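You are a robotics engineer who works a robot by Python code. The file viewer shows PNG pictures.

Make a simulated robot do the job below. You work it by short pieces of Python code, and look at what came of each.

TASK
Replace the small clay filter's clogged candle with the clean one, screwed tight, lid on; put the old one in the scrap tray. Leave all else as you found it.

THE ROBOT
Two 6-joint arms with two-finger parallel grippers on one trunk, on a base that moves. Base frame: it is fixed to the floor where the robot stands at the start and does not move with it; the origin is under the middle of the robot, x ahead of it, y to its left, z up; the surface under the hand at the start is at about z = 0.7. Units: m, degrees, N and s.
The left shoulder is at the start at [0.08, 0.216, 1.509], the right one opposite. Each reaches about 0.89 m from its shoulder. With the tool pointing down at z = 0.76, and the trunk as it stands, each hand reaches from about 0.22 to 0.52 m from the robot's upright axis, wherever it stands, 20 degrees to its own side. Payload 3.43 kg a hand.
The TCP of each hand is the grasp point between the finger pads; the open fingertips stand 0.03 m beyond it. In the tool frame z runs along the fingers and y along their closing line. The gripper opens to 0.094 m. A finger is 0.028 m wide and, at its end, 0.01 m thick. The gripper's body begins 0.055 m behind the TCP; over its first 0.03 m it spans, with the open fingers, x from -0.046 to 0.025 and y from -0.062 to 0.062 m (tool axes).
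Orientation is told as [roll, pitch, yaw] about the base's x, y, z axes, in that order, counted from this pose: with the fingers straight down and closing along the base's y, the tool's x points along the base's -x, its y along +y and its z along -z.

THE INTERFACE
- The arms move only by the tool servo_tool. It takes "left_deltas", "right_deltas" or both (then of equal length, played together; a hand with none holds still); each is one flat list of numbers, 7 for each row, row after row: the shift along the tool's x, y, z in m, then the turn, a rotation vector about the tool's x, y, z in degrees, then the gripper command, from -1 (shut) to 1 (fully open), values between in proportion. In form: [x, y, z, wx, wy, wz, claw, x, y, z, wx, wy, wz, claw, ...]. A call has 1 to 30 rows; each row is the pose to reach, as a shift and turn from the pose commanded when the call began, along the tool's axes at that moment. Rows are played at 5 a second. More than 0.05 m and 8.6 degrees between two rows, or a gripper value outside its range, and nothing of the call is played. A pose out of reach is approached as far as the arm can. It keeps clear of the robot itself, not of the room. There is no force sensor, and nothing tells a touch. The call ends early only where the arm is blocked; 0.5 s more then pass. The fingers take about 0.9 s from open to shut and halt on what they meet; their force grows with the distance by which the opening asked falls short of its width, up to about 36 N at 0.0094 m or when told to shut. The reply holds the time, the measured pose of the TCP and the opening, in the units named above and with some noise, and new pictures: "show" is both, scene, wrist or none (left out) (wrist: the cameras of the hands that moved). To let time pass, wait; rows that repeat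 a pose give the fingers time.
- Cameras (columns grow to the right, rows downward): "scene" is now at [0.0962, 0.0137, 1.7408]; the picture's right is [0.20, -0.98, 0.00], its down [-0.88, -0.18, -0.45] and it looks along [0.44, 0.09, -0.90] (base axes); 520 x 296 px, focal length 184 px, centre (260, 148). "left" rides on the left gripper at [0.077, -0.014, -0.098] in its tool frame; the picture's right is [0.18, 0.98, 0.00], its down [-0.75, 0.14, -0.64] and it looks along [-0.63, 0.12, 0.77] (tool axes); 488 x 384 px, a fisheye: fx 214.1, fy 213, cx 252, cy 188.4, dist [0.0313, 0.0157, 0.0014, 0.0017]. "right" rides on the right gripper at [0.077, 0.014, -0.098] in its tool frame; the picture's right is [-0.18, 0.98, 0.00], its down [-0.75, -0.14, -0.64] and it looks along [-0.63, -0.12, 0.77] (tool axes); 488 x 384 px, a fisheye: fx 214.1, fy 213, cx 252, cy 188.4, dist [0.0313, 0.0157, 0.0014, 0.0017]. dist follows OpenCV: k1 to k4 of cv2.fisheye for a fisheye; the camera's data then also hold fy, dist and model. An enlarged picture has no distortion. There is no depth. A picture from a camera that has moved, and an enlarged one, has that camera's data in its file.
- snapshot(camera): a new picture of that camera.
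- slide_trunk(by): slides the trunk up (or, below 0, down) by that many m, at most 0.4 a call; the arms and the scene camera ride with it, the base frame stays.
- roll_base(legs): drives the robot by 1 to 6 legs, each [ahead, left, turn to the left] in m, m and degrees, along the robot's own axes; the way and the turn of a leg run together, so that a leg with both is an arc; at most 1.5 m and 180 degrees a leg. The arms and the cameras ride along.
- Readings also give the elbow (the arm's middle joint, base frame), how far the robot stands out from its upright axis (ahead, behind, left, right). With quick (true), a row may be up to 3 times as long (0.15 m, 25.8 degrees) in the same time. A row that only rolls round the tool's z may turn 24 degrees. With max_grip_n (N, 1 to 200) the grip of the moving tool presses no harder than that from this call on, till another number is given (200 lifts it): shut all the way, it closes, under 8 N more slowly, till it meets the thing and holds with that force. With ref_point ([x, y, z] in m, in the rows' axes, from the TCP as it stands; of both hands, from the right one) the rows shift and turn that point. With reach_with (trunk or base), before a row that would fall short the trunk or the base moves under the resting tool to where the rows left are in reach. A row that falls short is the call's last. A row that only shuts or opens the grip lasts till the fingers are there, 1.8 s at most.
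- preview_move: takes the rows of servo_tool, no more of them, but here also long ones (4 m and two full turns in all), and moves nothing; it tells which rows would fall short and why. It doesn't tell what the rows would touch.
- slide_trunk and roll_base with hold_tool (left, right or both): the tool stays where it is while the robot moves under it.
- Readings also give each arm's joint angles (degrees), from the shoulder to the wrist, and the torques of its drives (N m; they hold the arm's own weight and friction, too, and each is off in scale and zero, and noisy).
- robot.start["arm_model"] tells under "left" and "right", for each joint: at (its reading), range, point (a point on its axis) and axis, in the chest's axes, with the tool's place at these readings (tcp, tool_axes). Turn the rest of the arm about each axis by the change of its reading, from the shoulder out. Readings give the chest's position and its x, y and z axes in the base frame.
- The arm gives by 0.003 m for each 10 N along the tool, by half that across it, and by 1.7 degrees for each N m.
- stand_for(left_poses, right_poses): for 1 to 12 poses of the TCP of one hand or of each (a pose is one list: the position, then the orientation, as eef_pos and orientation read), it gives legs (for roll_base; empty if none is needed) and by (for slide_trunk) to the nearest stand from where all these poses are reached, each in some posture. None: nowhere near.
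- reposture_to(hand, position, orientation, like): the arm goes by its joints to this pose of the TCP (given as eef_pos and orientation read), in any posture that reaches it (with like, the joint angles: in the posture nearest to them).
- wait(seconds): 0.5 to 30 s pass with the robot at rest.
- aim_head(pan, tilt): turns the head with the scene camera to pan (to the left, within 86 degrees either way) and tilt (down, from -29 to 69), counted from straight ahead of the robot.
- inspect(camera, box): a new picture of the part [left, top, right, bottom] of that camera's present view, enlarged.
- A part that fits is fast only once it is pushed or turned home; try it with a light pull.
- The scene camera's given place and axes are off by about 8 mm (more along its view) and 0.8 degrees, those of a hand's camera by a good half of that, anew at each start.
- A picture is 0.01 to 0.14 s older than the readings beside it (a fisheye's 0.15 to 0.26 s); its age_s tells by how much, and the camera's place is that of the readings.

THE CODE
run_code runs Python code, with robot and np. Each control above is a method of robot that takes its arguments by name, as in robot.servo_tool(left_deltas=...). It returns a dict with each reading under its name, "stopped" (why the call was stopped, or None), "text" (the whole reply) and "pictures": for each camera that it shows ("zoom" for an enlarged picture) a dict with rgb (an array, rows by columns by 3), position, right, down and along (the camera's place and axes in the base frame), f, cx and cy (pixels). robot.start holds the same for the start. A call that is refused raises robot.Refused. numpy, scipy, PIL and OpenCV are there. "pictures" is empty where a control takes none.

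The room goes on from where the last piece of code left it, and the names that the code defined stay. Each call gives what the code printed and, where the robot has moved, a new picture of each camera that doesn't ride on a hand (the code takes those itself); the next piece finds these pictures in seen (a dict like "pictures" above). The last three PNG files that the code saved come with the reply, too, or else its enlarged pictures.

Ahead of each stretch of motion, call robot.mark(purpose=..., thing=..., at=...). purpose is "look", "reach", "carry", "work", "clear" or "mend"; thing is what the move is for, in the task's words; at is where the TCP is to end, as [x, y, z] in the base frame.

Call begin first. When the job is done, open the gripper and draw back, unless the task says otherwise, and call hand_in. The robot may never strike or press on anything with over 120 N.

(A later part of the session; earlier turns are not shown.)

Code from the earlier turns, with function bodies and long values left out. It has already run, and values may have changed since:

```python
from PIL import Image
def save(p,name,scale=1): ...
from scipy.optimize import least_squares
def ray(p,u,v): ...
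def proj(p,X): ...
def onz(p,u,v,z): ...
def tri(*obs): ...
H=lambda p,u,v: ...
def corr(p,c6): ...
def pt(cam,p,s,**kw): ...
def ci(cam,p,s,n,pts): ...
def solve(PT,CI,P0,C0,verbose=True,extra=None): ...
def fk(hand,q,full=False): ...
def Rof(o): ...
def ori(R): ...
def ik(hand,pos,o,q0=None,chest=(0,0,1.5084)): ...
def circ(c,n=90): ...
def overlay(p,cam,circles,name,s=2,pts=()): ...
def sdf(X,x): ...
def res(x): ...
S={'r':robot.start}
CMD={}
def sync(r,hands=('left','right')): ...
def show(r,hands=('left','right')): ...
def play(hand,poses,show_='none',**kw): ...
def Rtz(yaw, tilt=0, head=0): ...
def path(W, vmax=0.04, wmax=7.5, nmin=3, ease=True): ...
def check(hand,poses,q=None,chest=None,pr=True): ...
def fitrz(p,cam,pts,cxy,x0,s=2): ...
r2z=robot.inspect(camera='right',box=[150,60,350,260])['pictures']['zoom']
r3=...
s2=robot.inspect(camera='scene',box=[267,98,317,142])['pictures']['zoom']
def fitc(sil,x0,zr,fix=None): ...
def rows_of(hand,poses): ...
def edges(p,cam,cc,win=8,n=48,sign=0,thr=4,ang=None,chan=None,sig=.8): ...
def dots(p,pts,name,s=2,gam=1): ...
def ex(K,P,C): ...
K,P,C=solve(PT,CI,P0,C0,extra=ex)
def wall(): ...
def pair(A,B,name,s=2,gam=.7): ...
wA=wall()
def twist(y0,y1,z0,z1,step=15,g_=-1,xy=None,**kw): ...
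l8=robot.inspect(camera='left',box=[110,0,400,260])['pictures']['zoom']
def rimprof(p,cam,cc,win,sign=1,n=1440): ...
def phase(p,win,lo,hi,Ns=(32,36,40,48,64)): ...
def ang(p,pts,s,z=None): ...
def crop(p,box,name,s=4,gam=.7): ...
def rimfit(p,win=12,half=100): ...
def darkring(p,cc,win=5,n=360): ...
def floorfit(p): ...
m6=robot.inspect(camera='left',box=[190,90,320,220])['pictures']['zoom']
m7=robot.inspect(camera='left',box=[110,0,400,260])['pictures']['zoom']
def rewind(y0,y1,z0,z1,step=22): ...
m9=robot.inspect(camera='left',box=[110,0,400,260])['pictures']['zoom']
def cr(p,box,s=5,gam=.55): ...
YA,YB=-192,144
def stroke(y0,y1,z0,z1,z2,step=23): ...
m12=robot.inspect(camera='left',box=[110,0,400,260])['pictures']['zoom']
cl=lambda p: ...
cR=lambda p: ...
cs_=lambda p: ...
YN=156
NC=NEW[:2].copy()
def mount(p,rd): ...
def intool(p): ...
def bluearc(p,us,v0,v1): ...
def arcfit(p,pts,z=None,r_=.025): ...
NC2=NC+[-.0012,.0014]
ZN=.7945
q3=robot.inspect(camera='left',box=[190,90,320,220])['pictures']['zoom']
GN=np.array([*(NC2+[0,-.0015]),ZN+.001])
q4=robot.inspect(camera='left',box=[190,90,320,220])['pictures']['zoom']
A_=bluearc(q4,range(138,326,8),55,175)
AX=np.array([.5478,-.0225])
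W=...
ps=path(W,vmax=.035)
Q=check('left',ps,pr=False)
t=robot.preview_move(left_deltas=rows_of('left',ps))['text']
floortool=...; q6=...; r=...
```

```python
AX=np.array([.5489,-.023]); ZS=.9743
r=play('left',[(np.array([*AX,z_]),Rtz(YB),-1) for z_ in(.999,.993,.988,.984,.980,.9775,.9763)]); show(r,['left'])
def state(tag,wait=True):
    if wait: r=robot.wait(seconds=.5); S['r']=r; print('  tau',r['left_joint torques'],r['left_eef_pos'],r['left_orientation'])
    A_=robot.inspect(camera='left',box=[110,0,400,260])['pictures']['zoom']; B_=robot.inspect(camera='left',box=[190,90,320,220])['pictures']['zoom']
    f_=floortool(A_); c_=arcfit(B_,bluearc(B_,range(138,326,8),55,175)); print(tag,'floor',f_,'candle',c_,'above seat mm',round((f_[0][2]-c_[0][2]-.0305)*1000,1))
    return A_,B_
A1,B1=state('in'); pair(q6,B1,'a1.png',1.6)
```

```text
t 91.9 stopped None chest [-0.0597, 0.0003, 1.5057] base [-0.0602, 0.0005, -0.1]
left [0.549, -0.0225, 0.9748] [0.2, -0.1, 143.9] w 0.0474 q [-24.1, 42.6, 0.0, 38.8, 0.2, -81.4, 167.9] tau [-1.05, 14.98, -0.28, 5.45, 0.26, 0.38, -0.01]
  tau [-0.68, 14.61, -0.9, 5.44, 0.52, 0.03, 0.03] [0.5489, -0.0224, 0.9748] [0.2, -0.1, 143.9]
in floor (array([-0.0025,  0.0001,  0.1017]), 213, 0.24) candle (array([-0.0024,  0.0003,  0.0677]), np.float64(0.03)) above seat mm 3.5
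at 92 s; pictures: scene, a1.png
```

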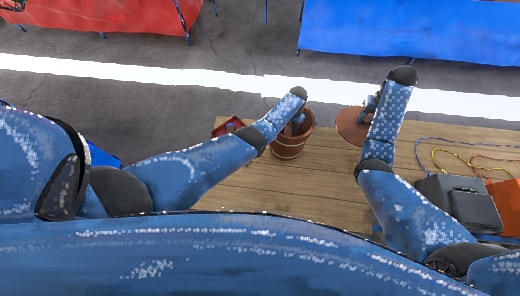

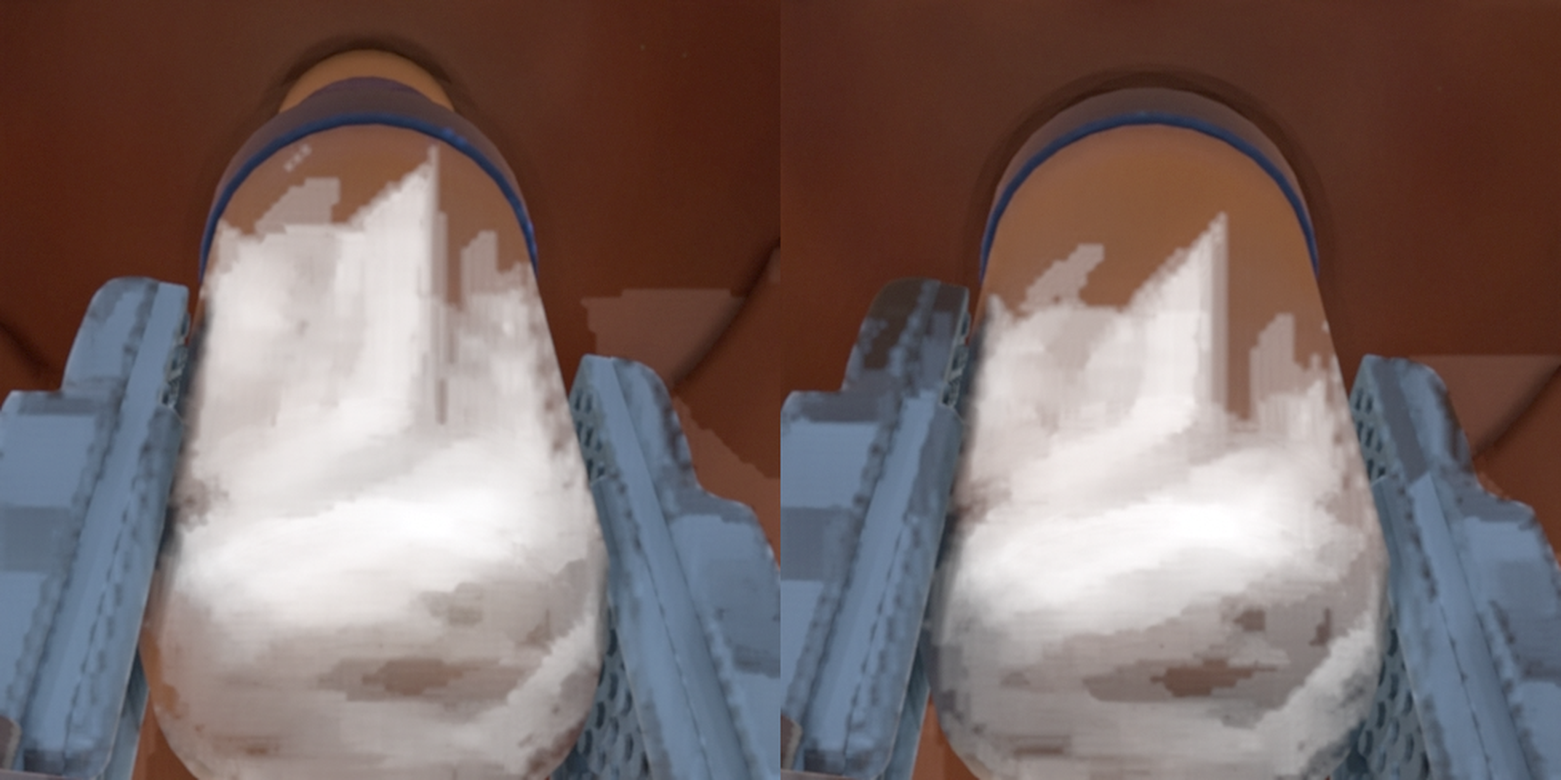

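```python
robot.mark(purpose='work',thing='clean candle',at=[*AX,.972])
r=stroke(YB,YB-150,.9763,.9745,.9735,step=14); show(r,['left'])
A2,B2=state('150')
q8=robot.inspect(camera='left',box=[20,0,470,200])['pictures']['zoom']; print(rimfit(q8))
wK=wall(); Image.fromarray(np.concatenate([cr(w_[0],(170,30,300,110)) for w_ in (wA,wK)],1)).save('a3.png')
```

```text
t 95.2 stopped None chest [-0.0601, 0.0004, 1.5056] base [-0.0602, 0.0005, -0.1]
left [0.5494, -0.0229, 0.9748] [0.2, 0.1, -5.8] w 0.0474 q [-24.2, 43.2, 0.0, 37.7, -0.2, -80.9, 18.3] tau [-0.31, 13.47, -0.94, 5.21, 0.58, 0.05, -0.1]
  tau [-0.69, 14.37, -0.83, 4.66, 0.6, 0.01, -0.03] [0.5494, -0.0229, 0.9748] [0.2, 0.1, -5.8]
150 floor (array([-0.0028,  0.0002,  0.1009]), 133, 0.19) candle (array([-0.0024,  0.0003,  0.0678]), np.float64(0.03)) above seat mm 2.6
(array([ 0.5476, -0.024 ,  0.0927]), 0.059, 3.64, np.int64(572))
at 96 s; pictures: scene, a3.png
```

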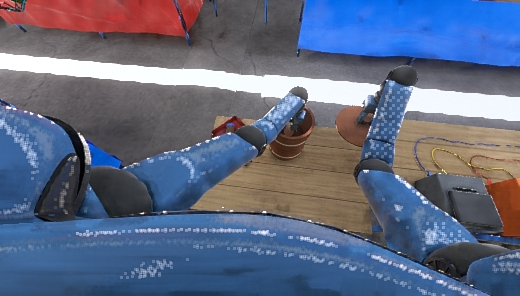

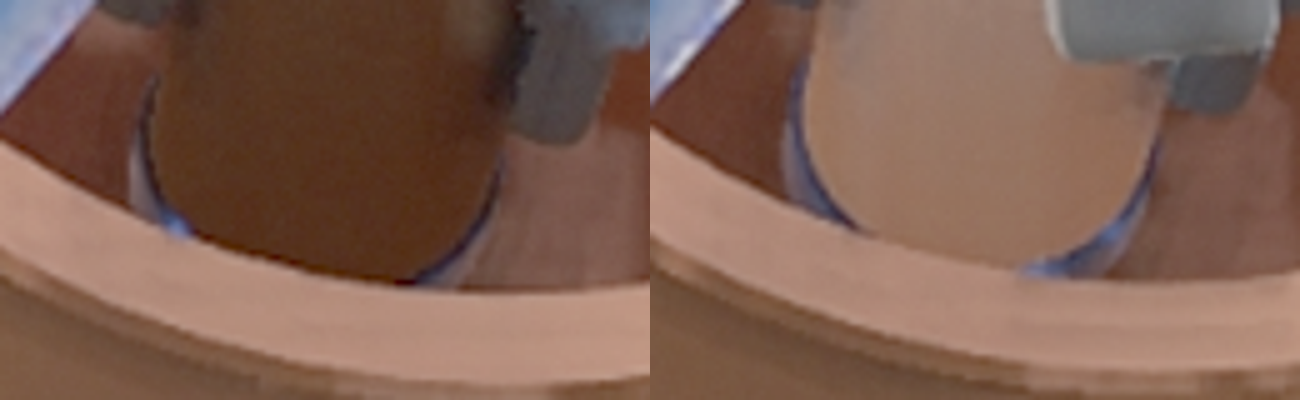

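```python
r=stroke(YB-150,YA,.9735,.9733,.9727,step=20); show(r,['left'])
A3,B3=state('336')
r=play('left',[(np.array([*AX,z_]),Rtz(YA),-1) for z_ in(.9755,.978)]); show(r,['left'])
A4,B4=state('pull',wait=False)
```

```text
t 98.2 stopped None chest [-0.0619, -0.0011, 1.5061] base [-0.0603, 0.0005, -0.1]
left [0.5489, -0.0229, 0.9738] [0.2, 0.0, 168.1] w 0.0472 q [-24.1, 43.3, 0.0, 37.1, 0.2, -80.4, -167.9] tau [-0.43, 14.22, -0.63, 4.24, 0.29, 0.44, -0.02]
  tau [0.19, 13.66, -0.59, 4.83, 0.25, 0.45, -0.08] [0.5489, -0.0229, 0.9738] [0.2, 0.0, 168.0]
336 floor (array([-0.0025,  0.0001,  0.1003]), 238, 0.11) candle (array([-0.0024,  0.0003,  0.0676]), np.float64(0.03)) above seat mm 2.2
t 99.4 stopped None chest [-0.0603, -0.0001, 1.5046] base [-0.0601, 0.0005, -0.1]
left [0.5489, -0.0229, 0.9738] [0.2, 0.0, 168.0] w 0.0477 q [-24.1, 42.4, 0.0, 39.2, 0.2, -81.4, -167.9] tau [-0.43, 17.96, -0.74, 6.7, 0.37, -0.49, -0.06]
pull floor (array([-0.0025,  0.0001,  0.1003]), 225, 0.1) candle (array([-0.0024,  0.0003,  0.0677]), np.float64(0.03)) above seat mm 2.1
at 99 s; pictures: scene, 201_zoom.png, 203_zoom.png, 204_zoom.png
```

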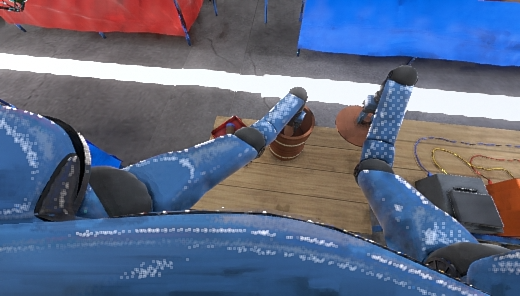

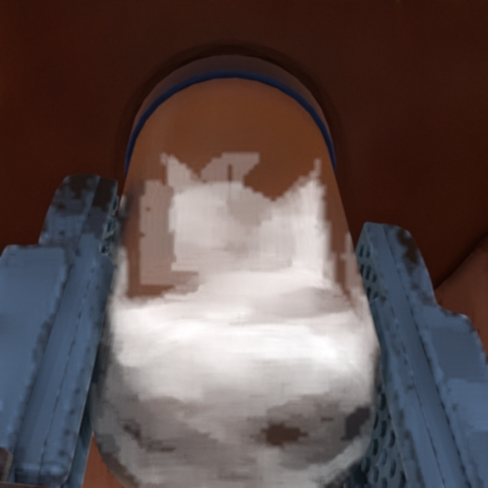

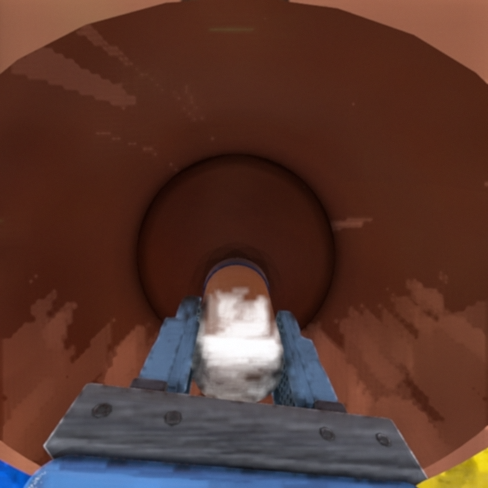

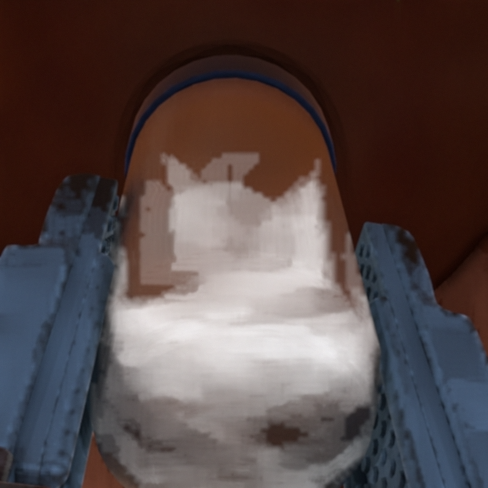

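```python
def rewind(y0,y1,z0,z1,step=23,**kw):
    ps=[(np.array([*AX,z0]),Rtz(y0),-1),(np.array([*AX,z0]),Rtz(y0),.35)]
    n=int(np.ceil(abs(y1-y0)/step))+1; v=np.ones(n); v[0]=v[-1]=.5; u=np.cumsum(v)/v.sum()
    ps+=[(np.array([*AX,z0+(z1-z0)*a_]),Rtz(y0+(y1-y0)*a_),.35) for a_ in u]
    ps.append((np.array([*AX,z1]),Rtz(y1),-1))
    return play('left',ps,**kw)
r=rewind(YA,YB,.9745,.9745,max_grip_n=16); show(r,['left'])
A5,B5=state('regrip',wait=False)
r=stroke(YB,YB-220,.9745,.9738,.9730,step=21); show(r,['left'])
if abs(r['left_joint torques'][6])<.3:
    r=stroke(YB-220,YA,.9730,.9728,.9725,step=17); show(r,['left'])
A6,B6=state('672')
q9=robot.inspect(camera='left',box=[20,0,470,200])['pictures']['zoom']; print(rimfit(q9)); pair(B5,B6,'a1.png',1.6)
```

```text
t 104.9 stopped None chest [-0.0606, 0.0003, 1.5053] base [-0.0602, 0.0006, -0.1]
left [0.5494, -0.0232, 0.9737] [0.1, 0.0, 143.8] w 0.0481 q [-24.2, 43.0, 0.0, 37.8, 0.0, -80.8, 168.0] tau [-0.26, 14.66, -0.79, 5.48, 0.33, -0.06, -0.06]
regrip floor (array([-0.0028,  0.0003,  0.0997]), 175, 0.14) candle (array([-0.0028,  0.0002,  0.0676]), np.float64(0.03)) above seat mm 1.6
t 107.7 stopped None chest [-0.061, 0.0007, 1.5057] base [-0.0602, 0.0005, -0.1]
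left [0.5509, -0.0223, 0.9724] [0.0, 0.0, -76.2] w 0.0478 q [-24.2, 43.4, 0.0, 36.9, -0.1, -80.2, -52.0] tau [-0.36, 13.45, -0.53, 4.49, 0.41, 0.24, -0.12]
t 109.7 stopped None chest [-0.0611, 0.0006, 1.5057] base [-0.0602, 0.0005, -0.1]
left [0.5512, -0.0226, 0.9719] [0.0, -0.1, 167.9] w 0.0478 q [-24.2, 43.5, 0.0, 36.4, 0.0, -79.9, -167.9] tau [-0.16, 13.36, -1.01, 4.08, 0.4, 0.04, -0.03]
  tau [-0.2, 13.56, -0.56, 3.98, 0.44, 0.09, -0.08] [0.5512, -0.0226, 0.9719] [0.0, -0.1, 167.9]
672 floor (array([-0.0031,  0.0004,  0.0988]), 240, 0.08) candle (array([-0.0031,  0.0004,  0.0681]), np.float64(0.03)) above seat mm 0.2
(array([ 0.55  , -0.0233,  0.0928]), 0.057, 3.6, np.int64(437))
at 110 s; pictures: scene, a1.png
```

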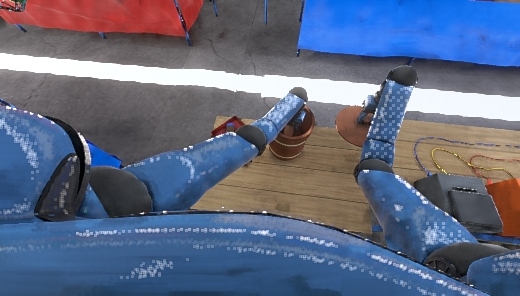

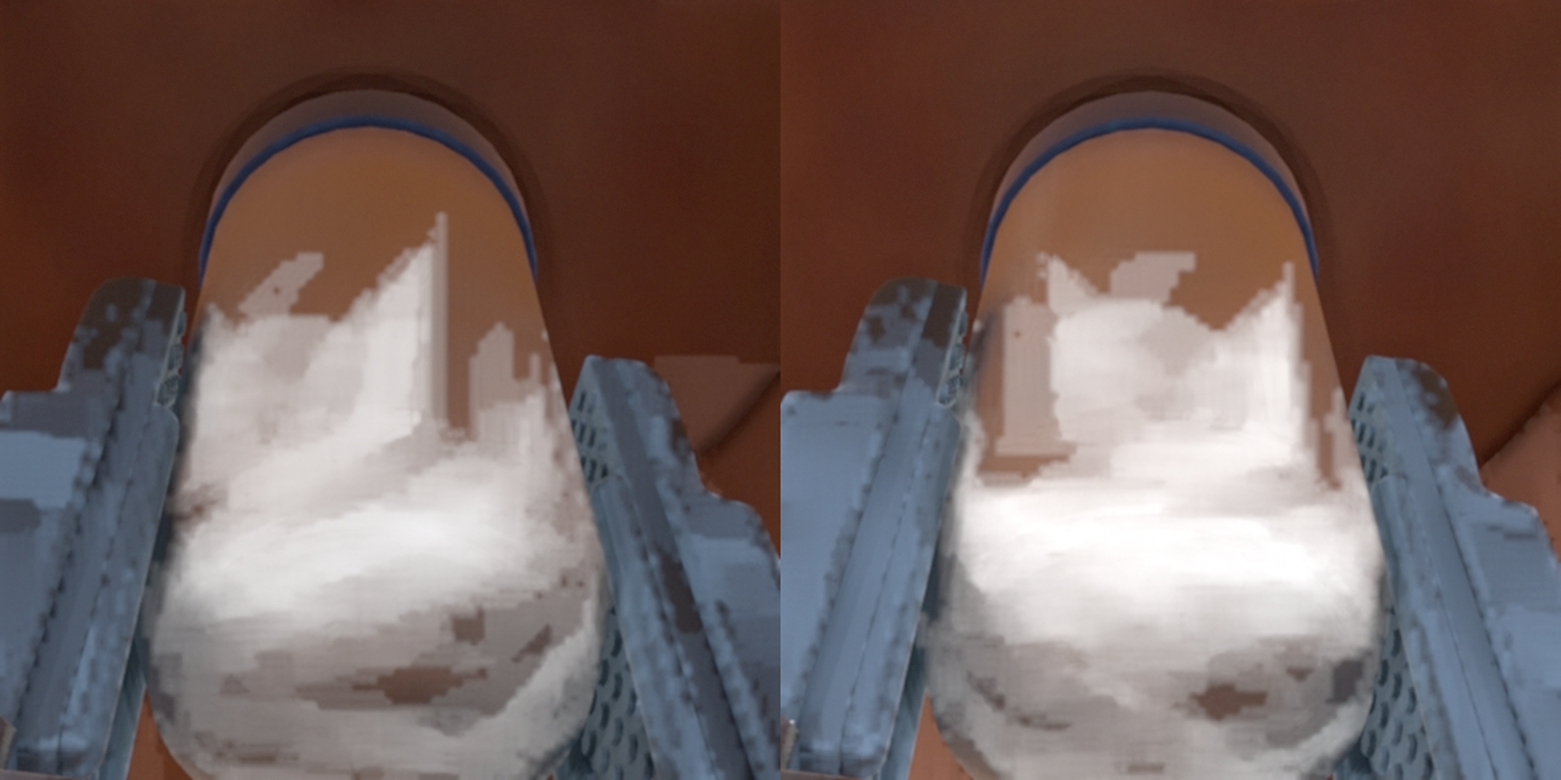

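```python
r=rewind(YA,YB,.9730,.9735); show(r,['left'])
A7,B7=state('regrip',wait=False)
y=YB
for st in (50,50,50,50,50,50):
    r=stroke(y,y-st,CMD['left'][0][2],CMD['left'][0][2]-.0001,CMD['left'][0][2]-.0003,step=13); y-=st
    print(y,r['left_orientation'],r['left_joint angles'][6],r['left_joint torques'],r['left_eef_pos'],r['left_width'],r['stopped'])
    if abs(r['left_joint torques'][6])>.25 or r['stopped']: break
A8,B8=state('step')
q10=robot.inspect(camera='left',box=[20,0,470,200])['pictures']['zoom']; print(rimfit(q10)); pair(B7,B8,'a1.png',1.6)
```

```text
t 115.8 stopped None chest [-0.0607, 0.0006, 1.5057] base [-0.0602, 0.0005, -0.1]
left [0.5512, -0.0226, 0.9723] [0.0, 0.3, 144.2] w 0.0479 q [-24.1, 43.1, 0.0, 37.4, 0.2, -80.2, 168.2] tau [-0.12, 14.96, -0.48, 4.27, 0.14, -0.01, 0.01]
regrip floor (array([-0.0035,  0.0003,  0.099 ]), 200, 0.19) candle (array([-0.0033,  0.0004,  0.0684]), np.float64(0.03)) above seat mm 0.1
94 [0.1, 0.3, 94.0] 118.0 [0.4, 13.74, -0.35, 4.81, 0.18, -0.09, -0.1] [0.5511, -0.0227, 0.9721] 0.0479 None
44 [0.2, 0.1, 43.7] 67.8 [0.03, 14.04, -0.75, 4.09, 0.23, 0.09, -0.1] [0.5509, -0.0227, 0.9719] 0.0479 None
-6 [0.3, 0.2, -6.4] 17.9 [0.31, 14.53, -0.39, 4.85, 0.12, 0.28, -0.13] [0.5496, -0.0226, 0.9714] 0.0479 None
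-56 [0.1, 0.1, -56.1] -32.0 [0.28, 15.08, -0.6, 5.03, 0.45, 0.31, -0.05] [0.5496, -0.0225, 0.9712] 0.0479 None
-106 [0.1, 0.0, -106.2] -82.0 [-0.31, 15.06, -0.61, 4.15, 0.49, 0.21, -0.04] [0.5498, -0.0224, 0.971] 0.0479 None
-156 [0.1, 0.0, -155.8] -131.6 [-0.39, 14.45, -0.66, 4.2, 0.51, 0.04, -0.11] [0.5504, -0.0235, 0.9706] 0.0479 None
  tau [-1.03, 14.27, -0.87, 4.12, 0.48, 0.09, -0.11] [0.5504, -0.0235, 0.9706] [0.1, 0.0, -155.8]
step floor (array([-0.0029,  0.0003,  0.0949]), 213, 0.36) candle (array([-0.0031,  0.0004,  0.0687]), np.float64(0.03)) above seat mm -4.2
(array([ 0.5499, -0.0223,  0.0918]), 0.058, 3.49, np.int64(787))
at 124 s; pictures: scene, a1.png
```

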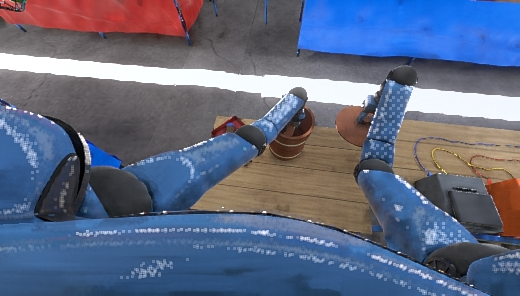

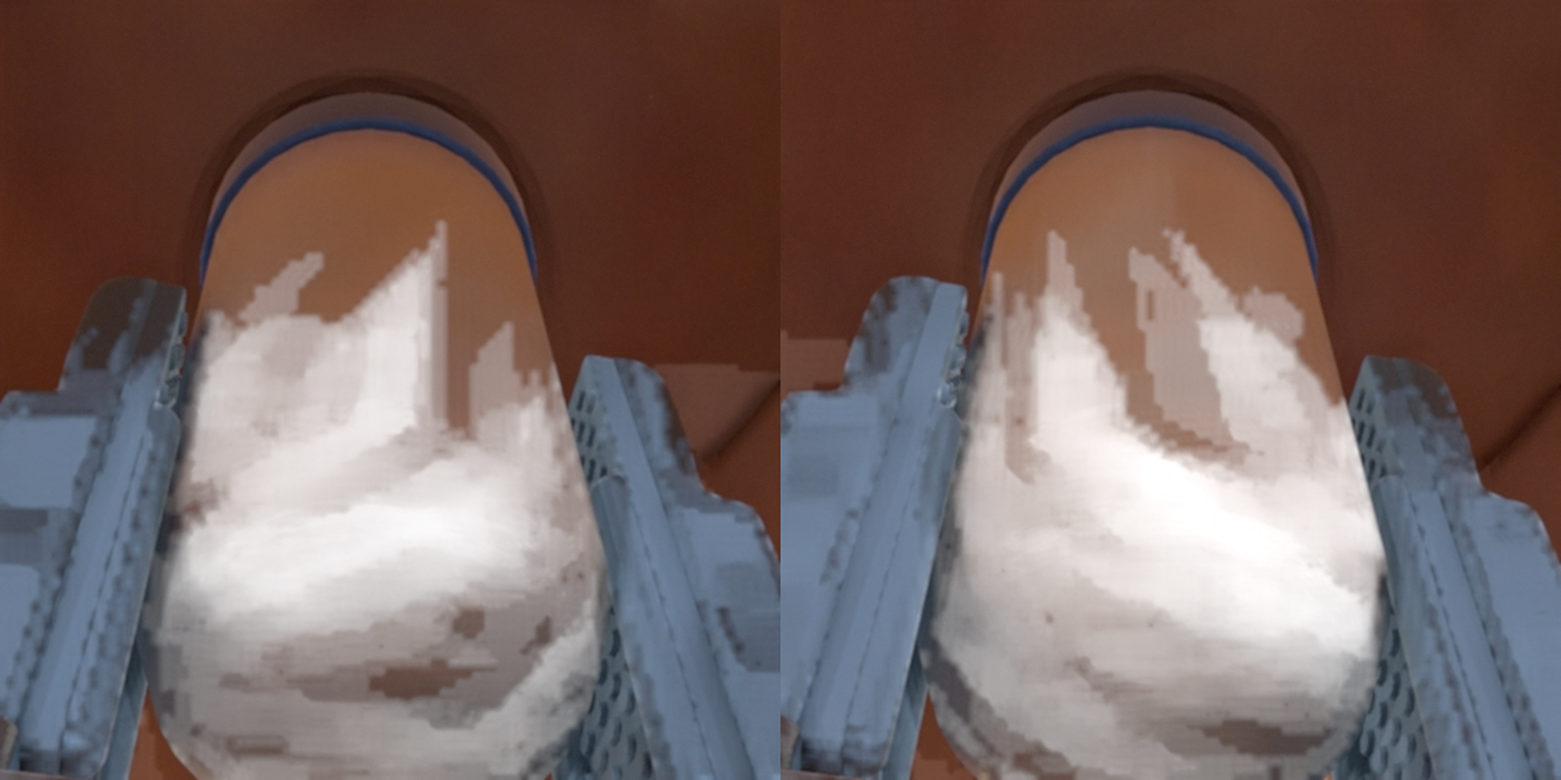

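```python
zc=CMD['left'][0][2]
r=stroke(y,YA,zc,zc,zc-.0002,step=13); print(r['left_joint torques'],r['left_orientation'],r['left_eef_pos'])
if abs(r['left_joint torques'][6])<.25:
    r=rewind(YA,YB,.9718,.9720); show(r,['left'])
    A9,B9=state('regrip',wait=False)
    y=YB
    for st in (60,40,40,40):
        zc=CMD['left'][0][2]
        r=stroke(y,y-st,zc,zc-.0001,zc-.0003,step=12); y-=st
        print(y,r['left_orientation'],r['left_joint angles'][6],r['left_joint torques'],r['left_eef_pos'],r['left_width'],r['stopped'])
        if abs(r['left_joint torques'][6])>.25 or r['stopped']: break
A10,B10=state('step')
q11=robot.inspect(camera='left',box=[20,0,470,200])['pictures']['zoom']; print(rimfit(q11))
wL=wall(); Image.fromarray(np.concatenate([cr(w_[0],(170,30,300,110)) for w_ in (wA,wL)],1)).save('a3.png')
```

```text
[-0.95, 14.19, -1.01, 4.24, 0.41, 0.07, -0.1] [0.1, 0.0, 167.9] [0.5505, -0.0236, 0.9705]
t 131.1 stopped None chest [-0.0594, -0.0009, 1.5057] base [-0.0602, 0.0005, -0.1]
left [0.5485, -0.0229, 0.9693] [0.2, 0.0, 144.0] w 0.0479 q [-24.1, 43.5, 0.0, 36.3, 0.1, -79.7, 168.1] tau [0.46, 15.16, -0.71, 4.6, -0.01, 0.0, 0.01]
regrip floor (array([-0.0031,  0.    ,  0.0968]), 236, 0.23) candle (array([-0.0031,  0.0003,  0.0669]), np.float64(0.04)) above seat mm -0.5
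84 [0.1, 0.2, 84.1] 108.2 [-0.33, 15.99, -0.51, 5.75, 0.4, 0.0, -0.25] [0.5482, -0.0231, 0.9691] 0.0479 None
44 [-0.1, -0.1, 45.2] 69.4 [0.43, 15.34, -0.82, 5.55, -0.4, 0.19, -0.87] [0.5494, -0.0236, 0.9707] 0.0485 None
  tau [0.33, 15.43, -0.86, 5.59, -0.44, 0.17, -0.74] [0.5494, -0.0236, 0.9707] [-0.1, -0.1, 45.1]
step floor (array([-0.0038,  0.0006,  0.0936]), 140, 0.4) candle (array([-0.0034,  0.0004,  0.0676]), np.float64(0.03)) above seat mm -4.4
(array([ 0.5479, -0.0255,  0.0907]), 0.06, 3.54, np.int64(630))
at 135 s; pictures: scene, a3.png
```

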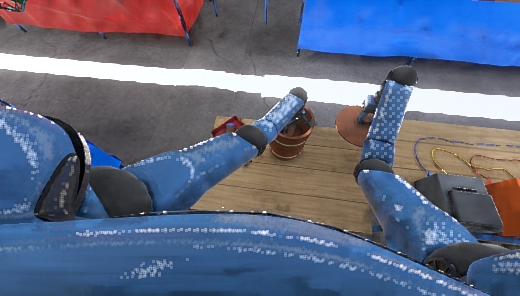

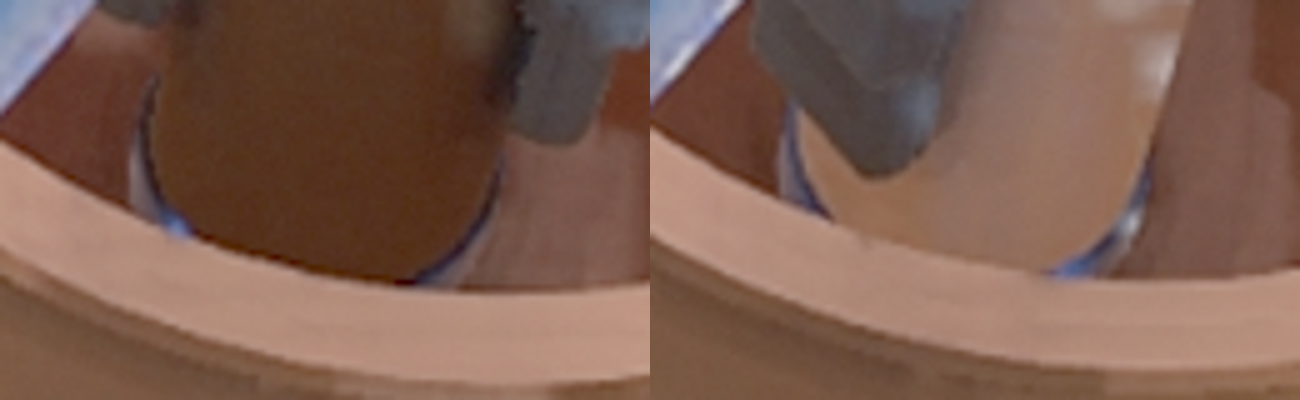

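```python
def footphase(p,Ns=(20,24,28,32,36,40,48,56)):
    pts=bluearc(p,np.arange(140,326,1.),55,175); x,_=arcfit(p,pts[::6]); q=intool(p)
    X=np.array([onz(q,u,v,x[2])[:2] for u,v in pts])-x[:2]; an=np.degrees(np.arctan2(X[:,1],X[:,0])); rr=np.hypot(*X.T)*1000; m=abs(an+10)<50; an,rr=an[m],rr[m]; out=[]
    for N in Ns:
        B=np.stack([((an+10)/50)**k_ for k_ in range(5)]+[np.cos(np.radians(N*an)),np.sin(np.radians(N*an))],1); co=np.linalg.lstsq(B,rr,rcond=None)[0]
        out.append((N,round(float(np.hypot(*co[-2:])),3),round(float(np.degrees(np.arctan2(co[-1],co[-2]))/N%(360/N)),1)))
    return out
for n,p in[('q4',q4),('B1',B1),('B3',B3),('B5',B5),('B6',B6),('B7',B7),('B8',B8),('B9',B9),('B10',B10)]: print(n,footphase(p))
pair(B9,B10,'a1.png',1.6,.55)
```

```text
q4 [(20, 0.009, 1.8), (24, 0.007, 9.7), (28, 0.008, 8.4), (32, 0.041, 4.3), (36, 0.007, 3.0), (40, 0.004, 7.8), (48, 0.008, 0.5), (56, 0.002, 1.0)]
B1 [(20, 0.005, 1.1), (24, 0.005, 7.7), (28, 0.004, 3.9), (32, 0.042, 4.2), (36, 0.001, 3.5), (40, 0.005, 1.4), (48, 0.005, 0.5), (56, 0.003, 2.0)]
B3 [(20, 0.004, 0.7), (24, 0.004, 7.4), (28, 0.007, 4.3), (32, 0.041, 4.3), (36, 0.007, 3.0), (40, 0.01, 1.0), (48, 0.005, 6.5), (56, 0.002, 2.8)]
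B5 [(20, 0.01, 1.7), (24, 0.003, 3.5), (28, 0.003, 6.4), (32, 0.04, 2.4), (36, 0.004, 4.7), (40, 0.002, 8.9), (48, 0.003, 4.0), (56, 0.005, 1.7)]
B6 [(20, 0.004, 17.7), (24, 0.006, 7.2), (28, 0.001, 3.5), (32, 0.043, 2.7), (36, 0.003, 3.0), (40, 0.003, 8.3), (48, 0.001, 4.7), (56, 0.004, 4.0)]
B7 [(20, 0.005, 0.7), (24, 0.011, 5.8), (28, 0.002, 3.8), (32, 0.039, 1.5), (36, 0.003, 1.3), (40, 0.004, 1.7), (48, 0.003, 3.5), (56, 0.006, 3.8)]
B8 [(20, 0.005, 5.7), (24, 0.004, 2.7), (28, 0.007, 6.8), (32, 0.048, 1.5), (36, 0.006, 7.2), (40, 0.006, 1.4), (48, 0.006, 3.8), (56, 0.005, 2.6)]
B9 [(20, 0.009, 17.0), (24, 0.012, 4.7), (28, 0.005, 9.9), (32, 0.04, 11.2), (36, 0.004, 0.8), (40, 0.003, 6.2), (48, 0.005, 1.8), (56, 0.003, 0.3)]
B10 [(20, 0.002, 9.2), (24, 0.005, 0.5), (28, 0.005, 5.9), (32, 0.032, 7.0), (36, 0.005, 9.0), (40, 0.006, 4.1), (48, 0.004, 1.1), (56, 0.004, 0.8)]
at 135 s; pictures: a1.png
```

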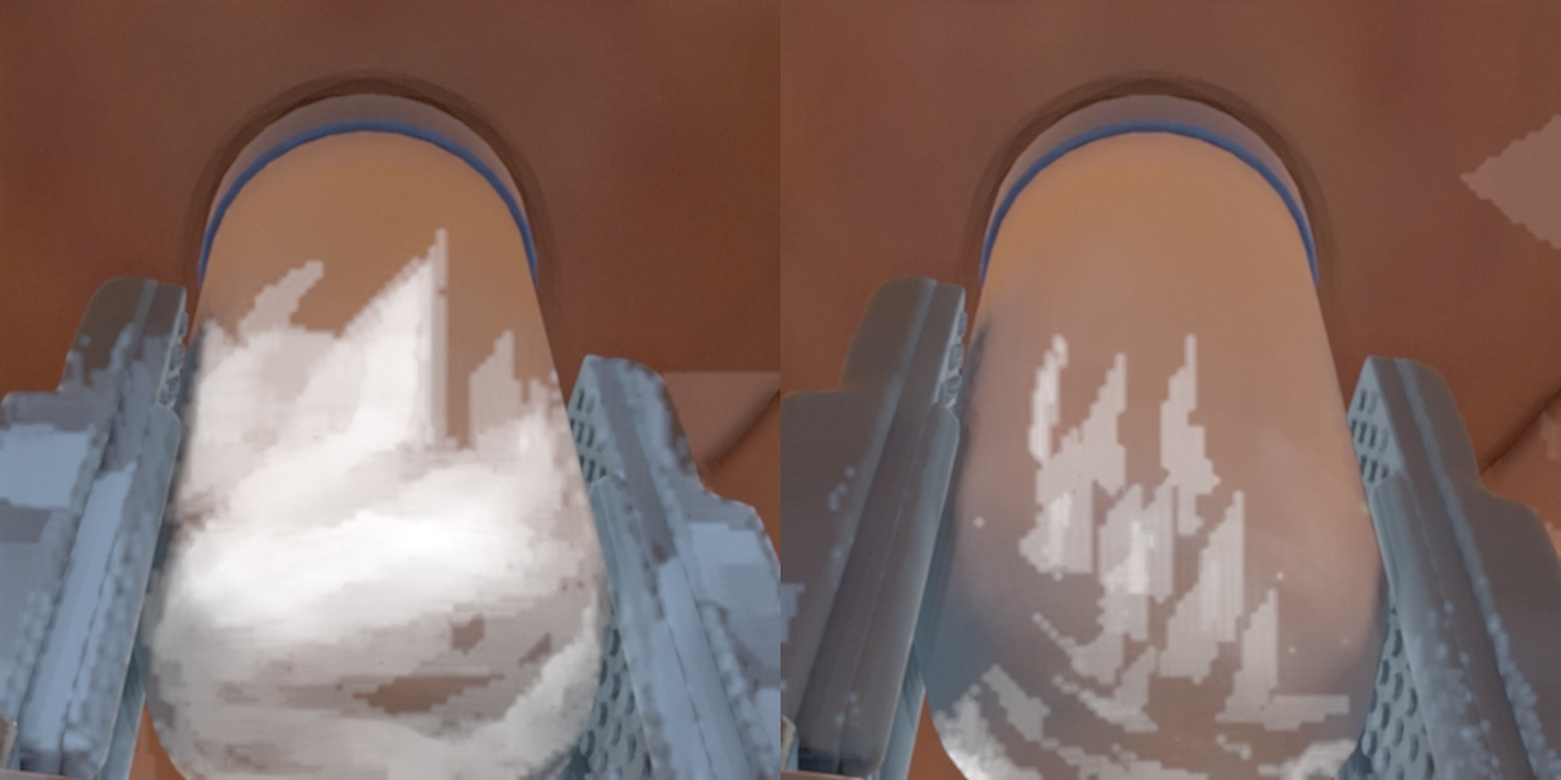

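```python
zc=CMD['left'][0][2]; print(zc)
r=play('left',[(np.array([*AX,zc]),Rtz(y-a_),-1) for a_ in(.5,3,6)],max_grip_n=21); y-=6; show(r,['left'])
A11,B11=state('snug'); print(footphase(B11,(32,)))
q12=robot.inspect(camera='left',box=[20,0,470,200])['pictures']['zoom']; print(rimfit(q12)); pair(B10,B11,'a1.png',1.6,.55)
```

```text
0.9714
t 135.6 stopped None chest [-0.0605, -0.0005, 1.5061] base [-0.0602, 0.0005, -0.1]
left [0.5477, -0.0226, 0.9711] [0.0, -0.1, 39.4] w 0.0483 q [-24.2, 43.2, 0.0, 36.8, -0.1, -79.9, 63.6] tau [-0.63, 16.37, -0.49, 5.44, -0.06, 0.51, -0.87]
  tau [-0.25, 15.29, -1.02, 5.31, 0.13, 0.12, -0.82] [0.5476, -0.0226, 0.9711] [0.0, -0.1, 39.3]
snug floor (array([-0.0023,  0.0011,  0.0949]), 145, 0.21) candle (array([-0.0027,  0.0005,  0.0679]), np.float64(0.04)) above seat mm -3.5
[(32, 0.053, 1.0)]
(array([ 0.5483, -0.025 ,  0.0921]), 0.059, 3.42, np.int64(722))
at 136 s; pictures: scene, a1.png
```

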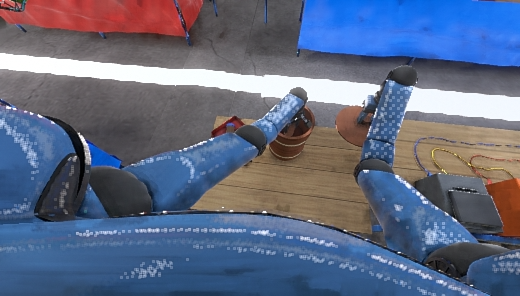

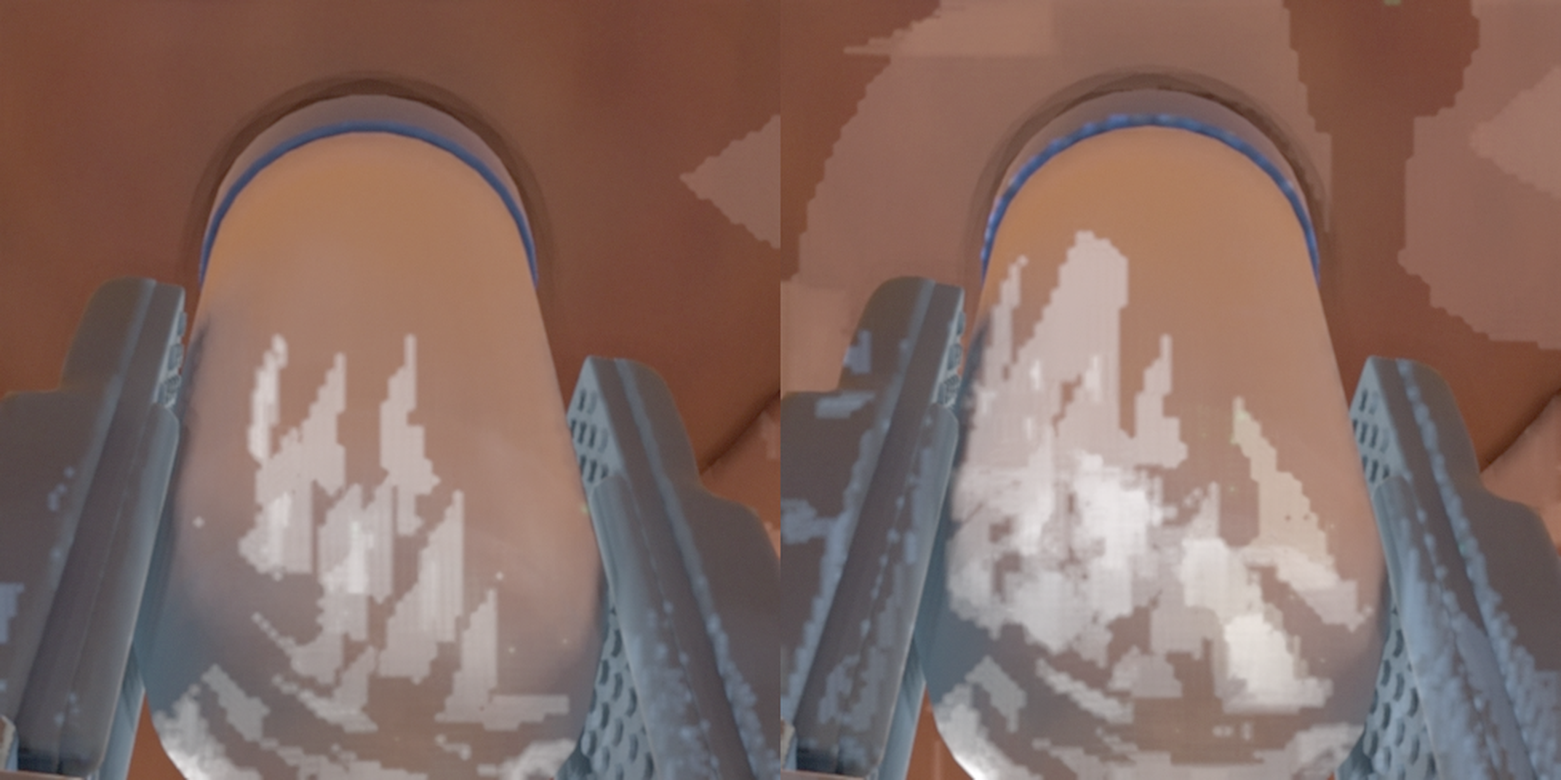

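```python
r=play('left',[(np.array([*AX,zc]),Rtz(y-a_),-1) for a_ in(.2,1,3,5)],max_grip_n=200); y-=5; show(r,['left'])
A12,B12=state('snug'); print(footphase(B12,(32,)))
q13=robot.inspect(camera='left',box=[20,0,470,200])['pictures']['zoom']; print(rimfit(q13)); pair(B11,B12,'a1.png',1.6,.55)
```

```text
t 137.3 stopped None chest [-0.0606, -0.0003, 1.506] base [-0.0602, 0.0005, -0.1]
left [0.5477, -0.0225, 0.971] [0.0, 0.0, 34.9] w 0.0483 q [-24.1, 43.4, 0.0, 36.5, 0.0, -79.9, 59.0] tau [-0.53, 15.34, -0.31, 5.6, -0.17, 0.09, -1.27]
  tau [-0.89, 15.26, -0.88, 5.54, -0.09, 0.03, -1.16] [0.5477, -0.0225, 0.971] [0.1, 0.0, 34.8]
snug floor (array([-0.0023,  0.0011,  0.0949]), 150, 0.27) candle (array([-0.0027,  0.0005,  0.0681]), np.float64(0.04)) above seat mm -3.7
[(32, 0.041, 7.8)]
(array([ 0.5492, -0.024 ,  0.0928]), 0.055, 3.45, np.int64(563))
at 138 s; pictures: scene, a1.png
```

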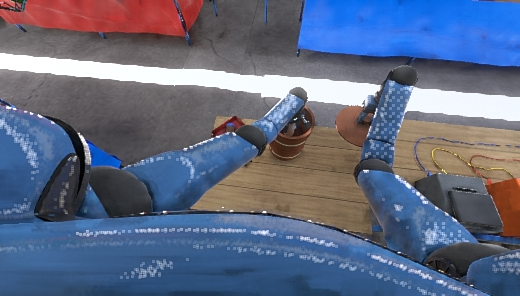

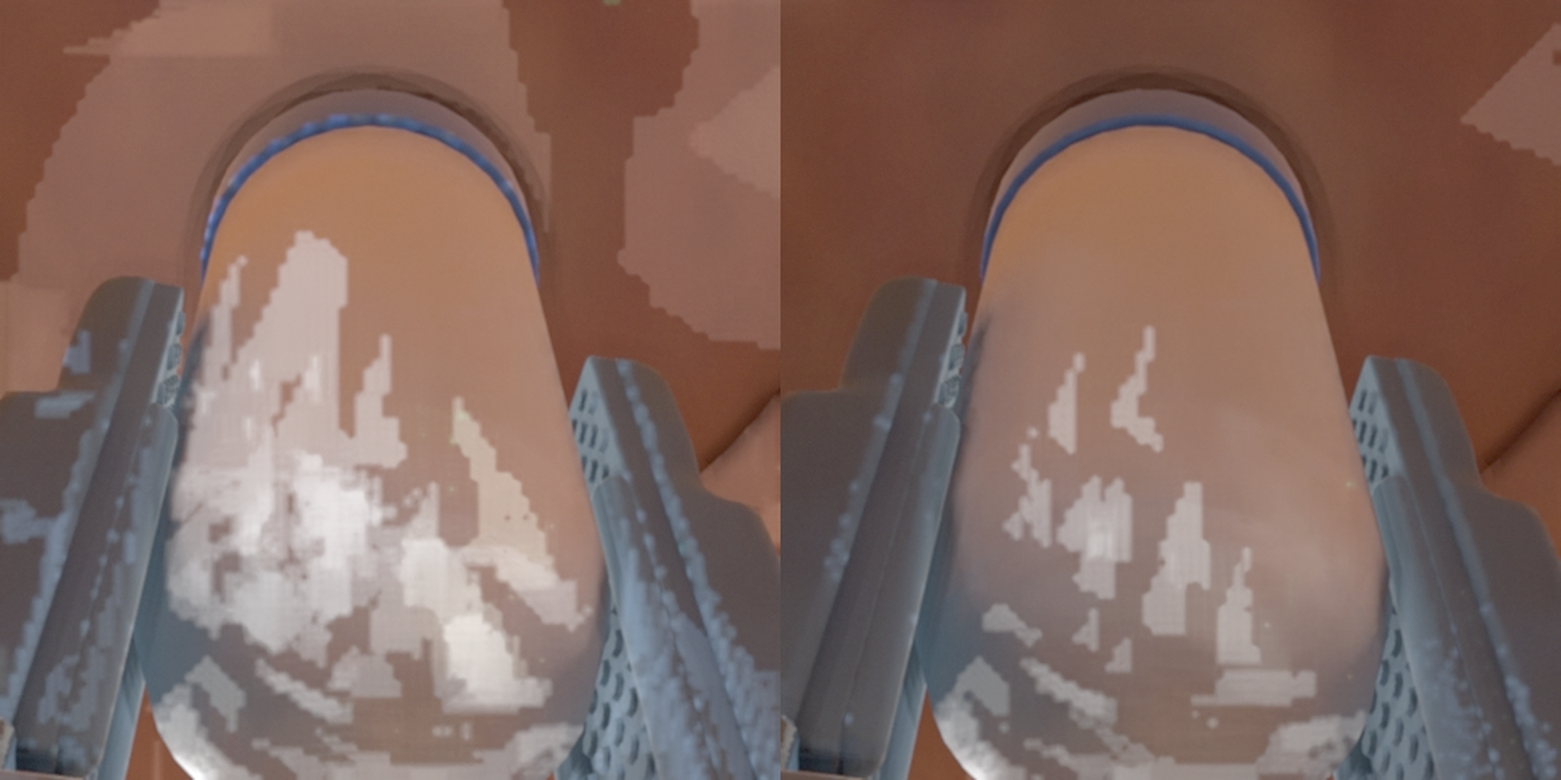

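```python
robot.mark(purpose='clear',thing='clean candle',at=[.52,.24,1.06])
ps=[(np.array([*AX,zc]),Rtz(y+1),.4)]+path([[*AX,zc,y+1,0,0,.4],[*AX,1.04,y+1,0,0,.6],[.548,.01,1.082,y-2,0,0,.8],[.538,.12,1.08,18,0,0,1],[.52,.24,1.06,0,0,0,1]])
print(np.array([p_[0] for p_ in ps])); t=robot.preview_move(left_deltas=rows_of('left',ps))['text']; print(t)
if 'every row' in t:
    r=play('left',ps); show(r)
    t1=robot.inspect(camera='scene',box=[267,98,317,142])['pictures']['zoom']; pair(s2,t1,'a1.png',2,.65)
    t2=robot.inspect(camera='right',box=[150,60,350,260])['pictures']['zoom']; pair(r2z,t2,'a2.png',1.6,.8)
    t3=robot.snapshot(camera='right')['pictures']['right']; pair(r3,t3,'a3.png',1.6,.8)
```

```text
[[ 0.5489 -0.023   0.9714]
 [ 0.5489 -0.023   0.9902]
 [ 0.5489 -0.023   1.0278]
 [ 0.5487 -0.014   1.0634]
 [ 0.5477  0.0163  1.082 ]
 [ 0.5449  0.0538  1.0816]
 [ 0.5412  0.0912  1.0808]
 [ 0.537   0.1285  1.0796]
 [ 0.5322  0.1655  1.0756]
 [ 0.5266  0.2021  1.0689]
 [ 0.5223  0.2274  1.0631]
 [ 0.52    0.24    1.06  ]]
every row is in reach
t 140.6 stopped None chest [-0.0608, -0.0003, 1.5061] base [-0.0602, 0.0005, -0.1]
left [0.5202, 0.2388, 1.057] [-0.5, 0.3, 0.1] w 0.0933 q [3.0, 25.9, 0.0, 83.0, 0.4, -109.0, -2.7] tau [0.1, 11.73, -0.73, 5.32, 0.01, -0.08, -0.05]
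right [0.5538, -0.3201, 1.1087] [-0.2, 0.2, 0.2] w 0.0356 q [10.9, 34.9, 0.0, 77.3, -0.2, -112.3, -11.2] tau [0.66, 23.74, -0.03, 9.73, 0.08, -0.01, -0.22]
at 141 s; pictures: scene, a1.png, a2.png, a3.png
```

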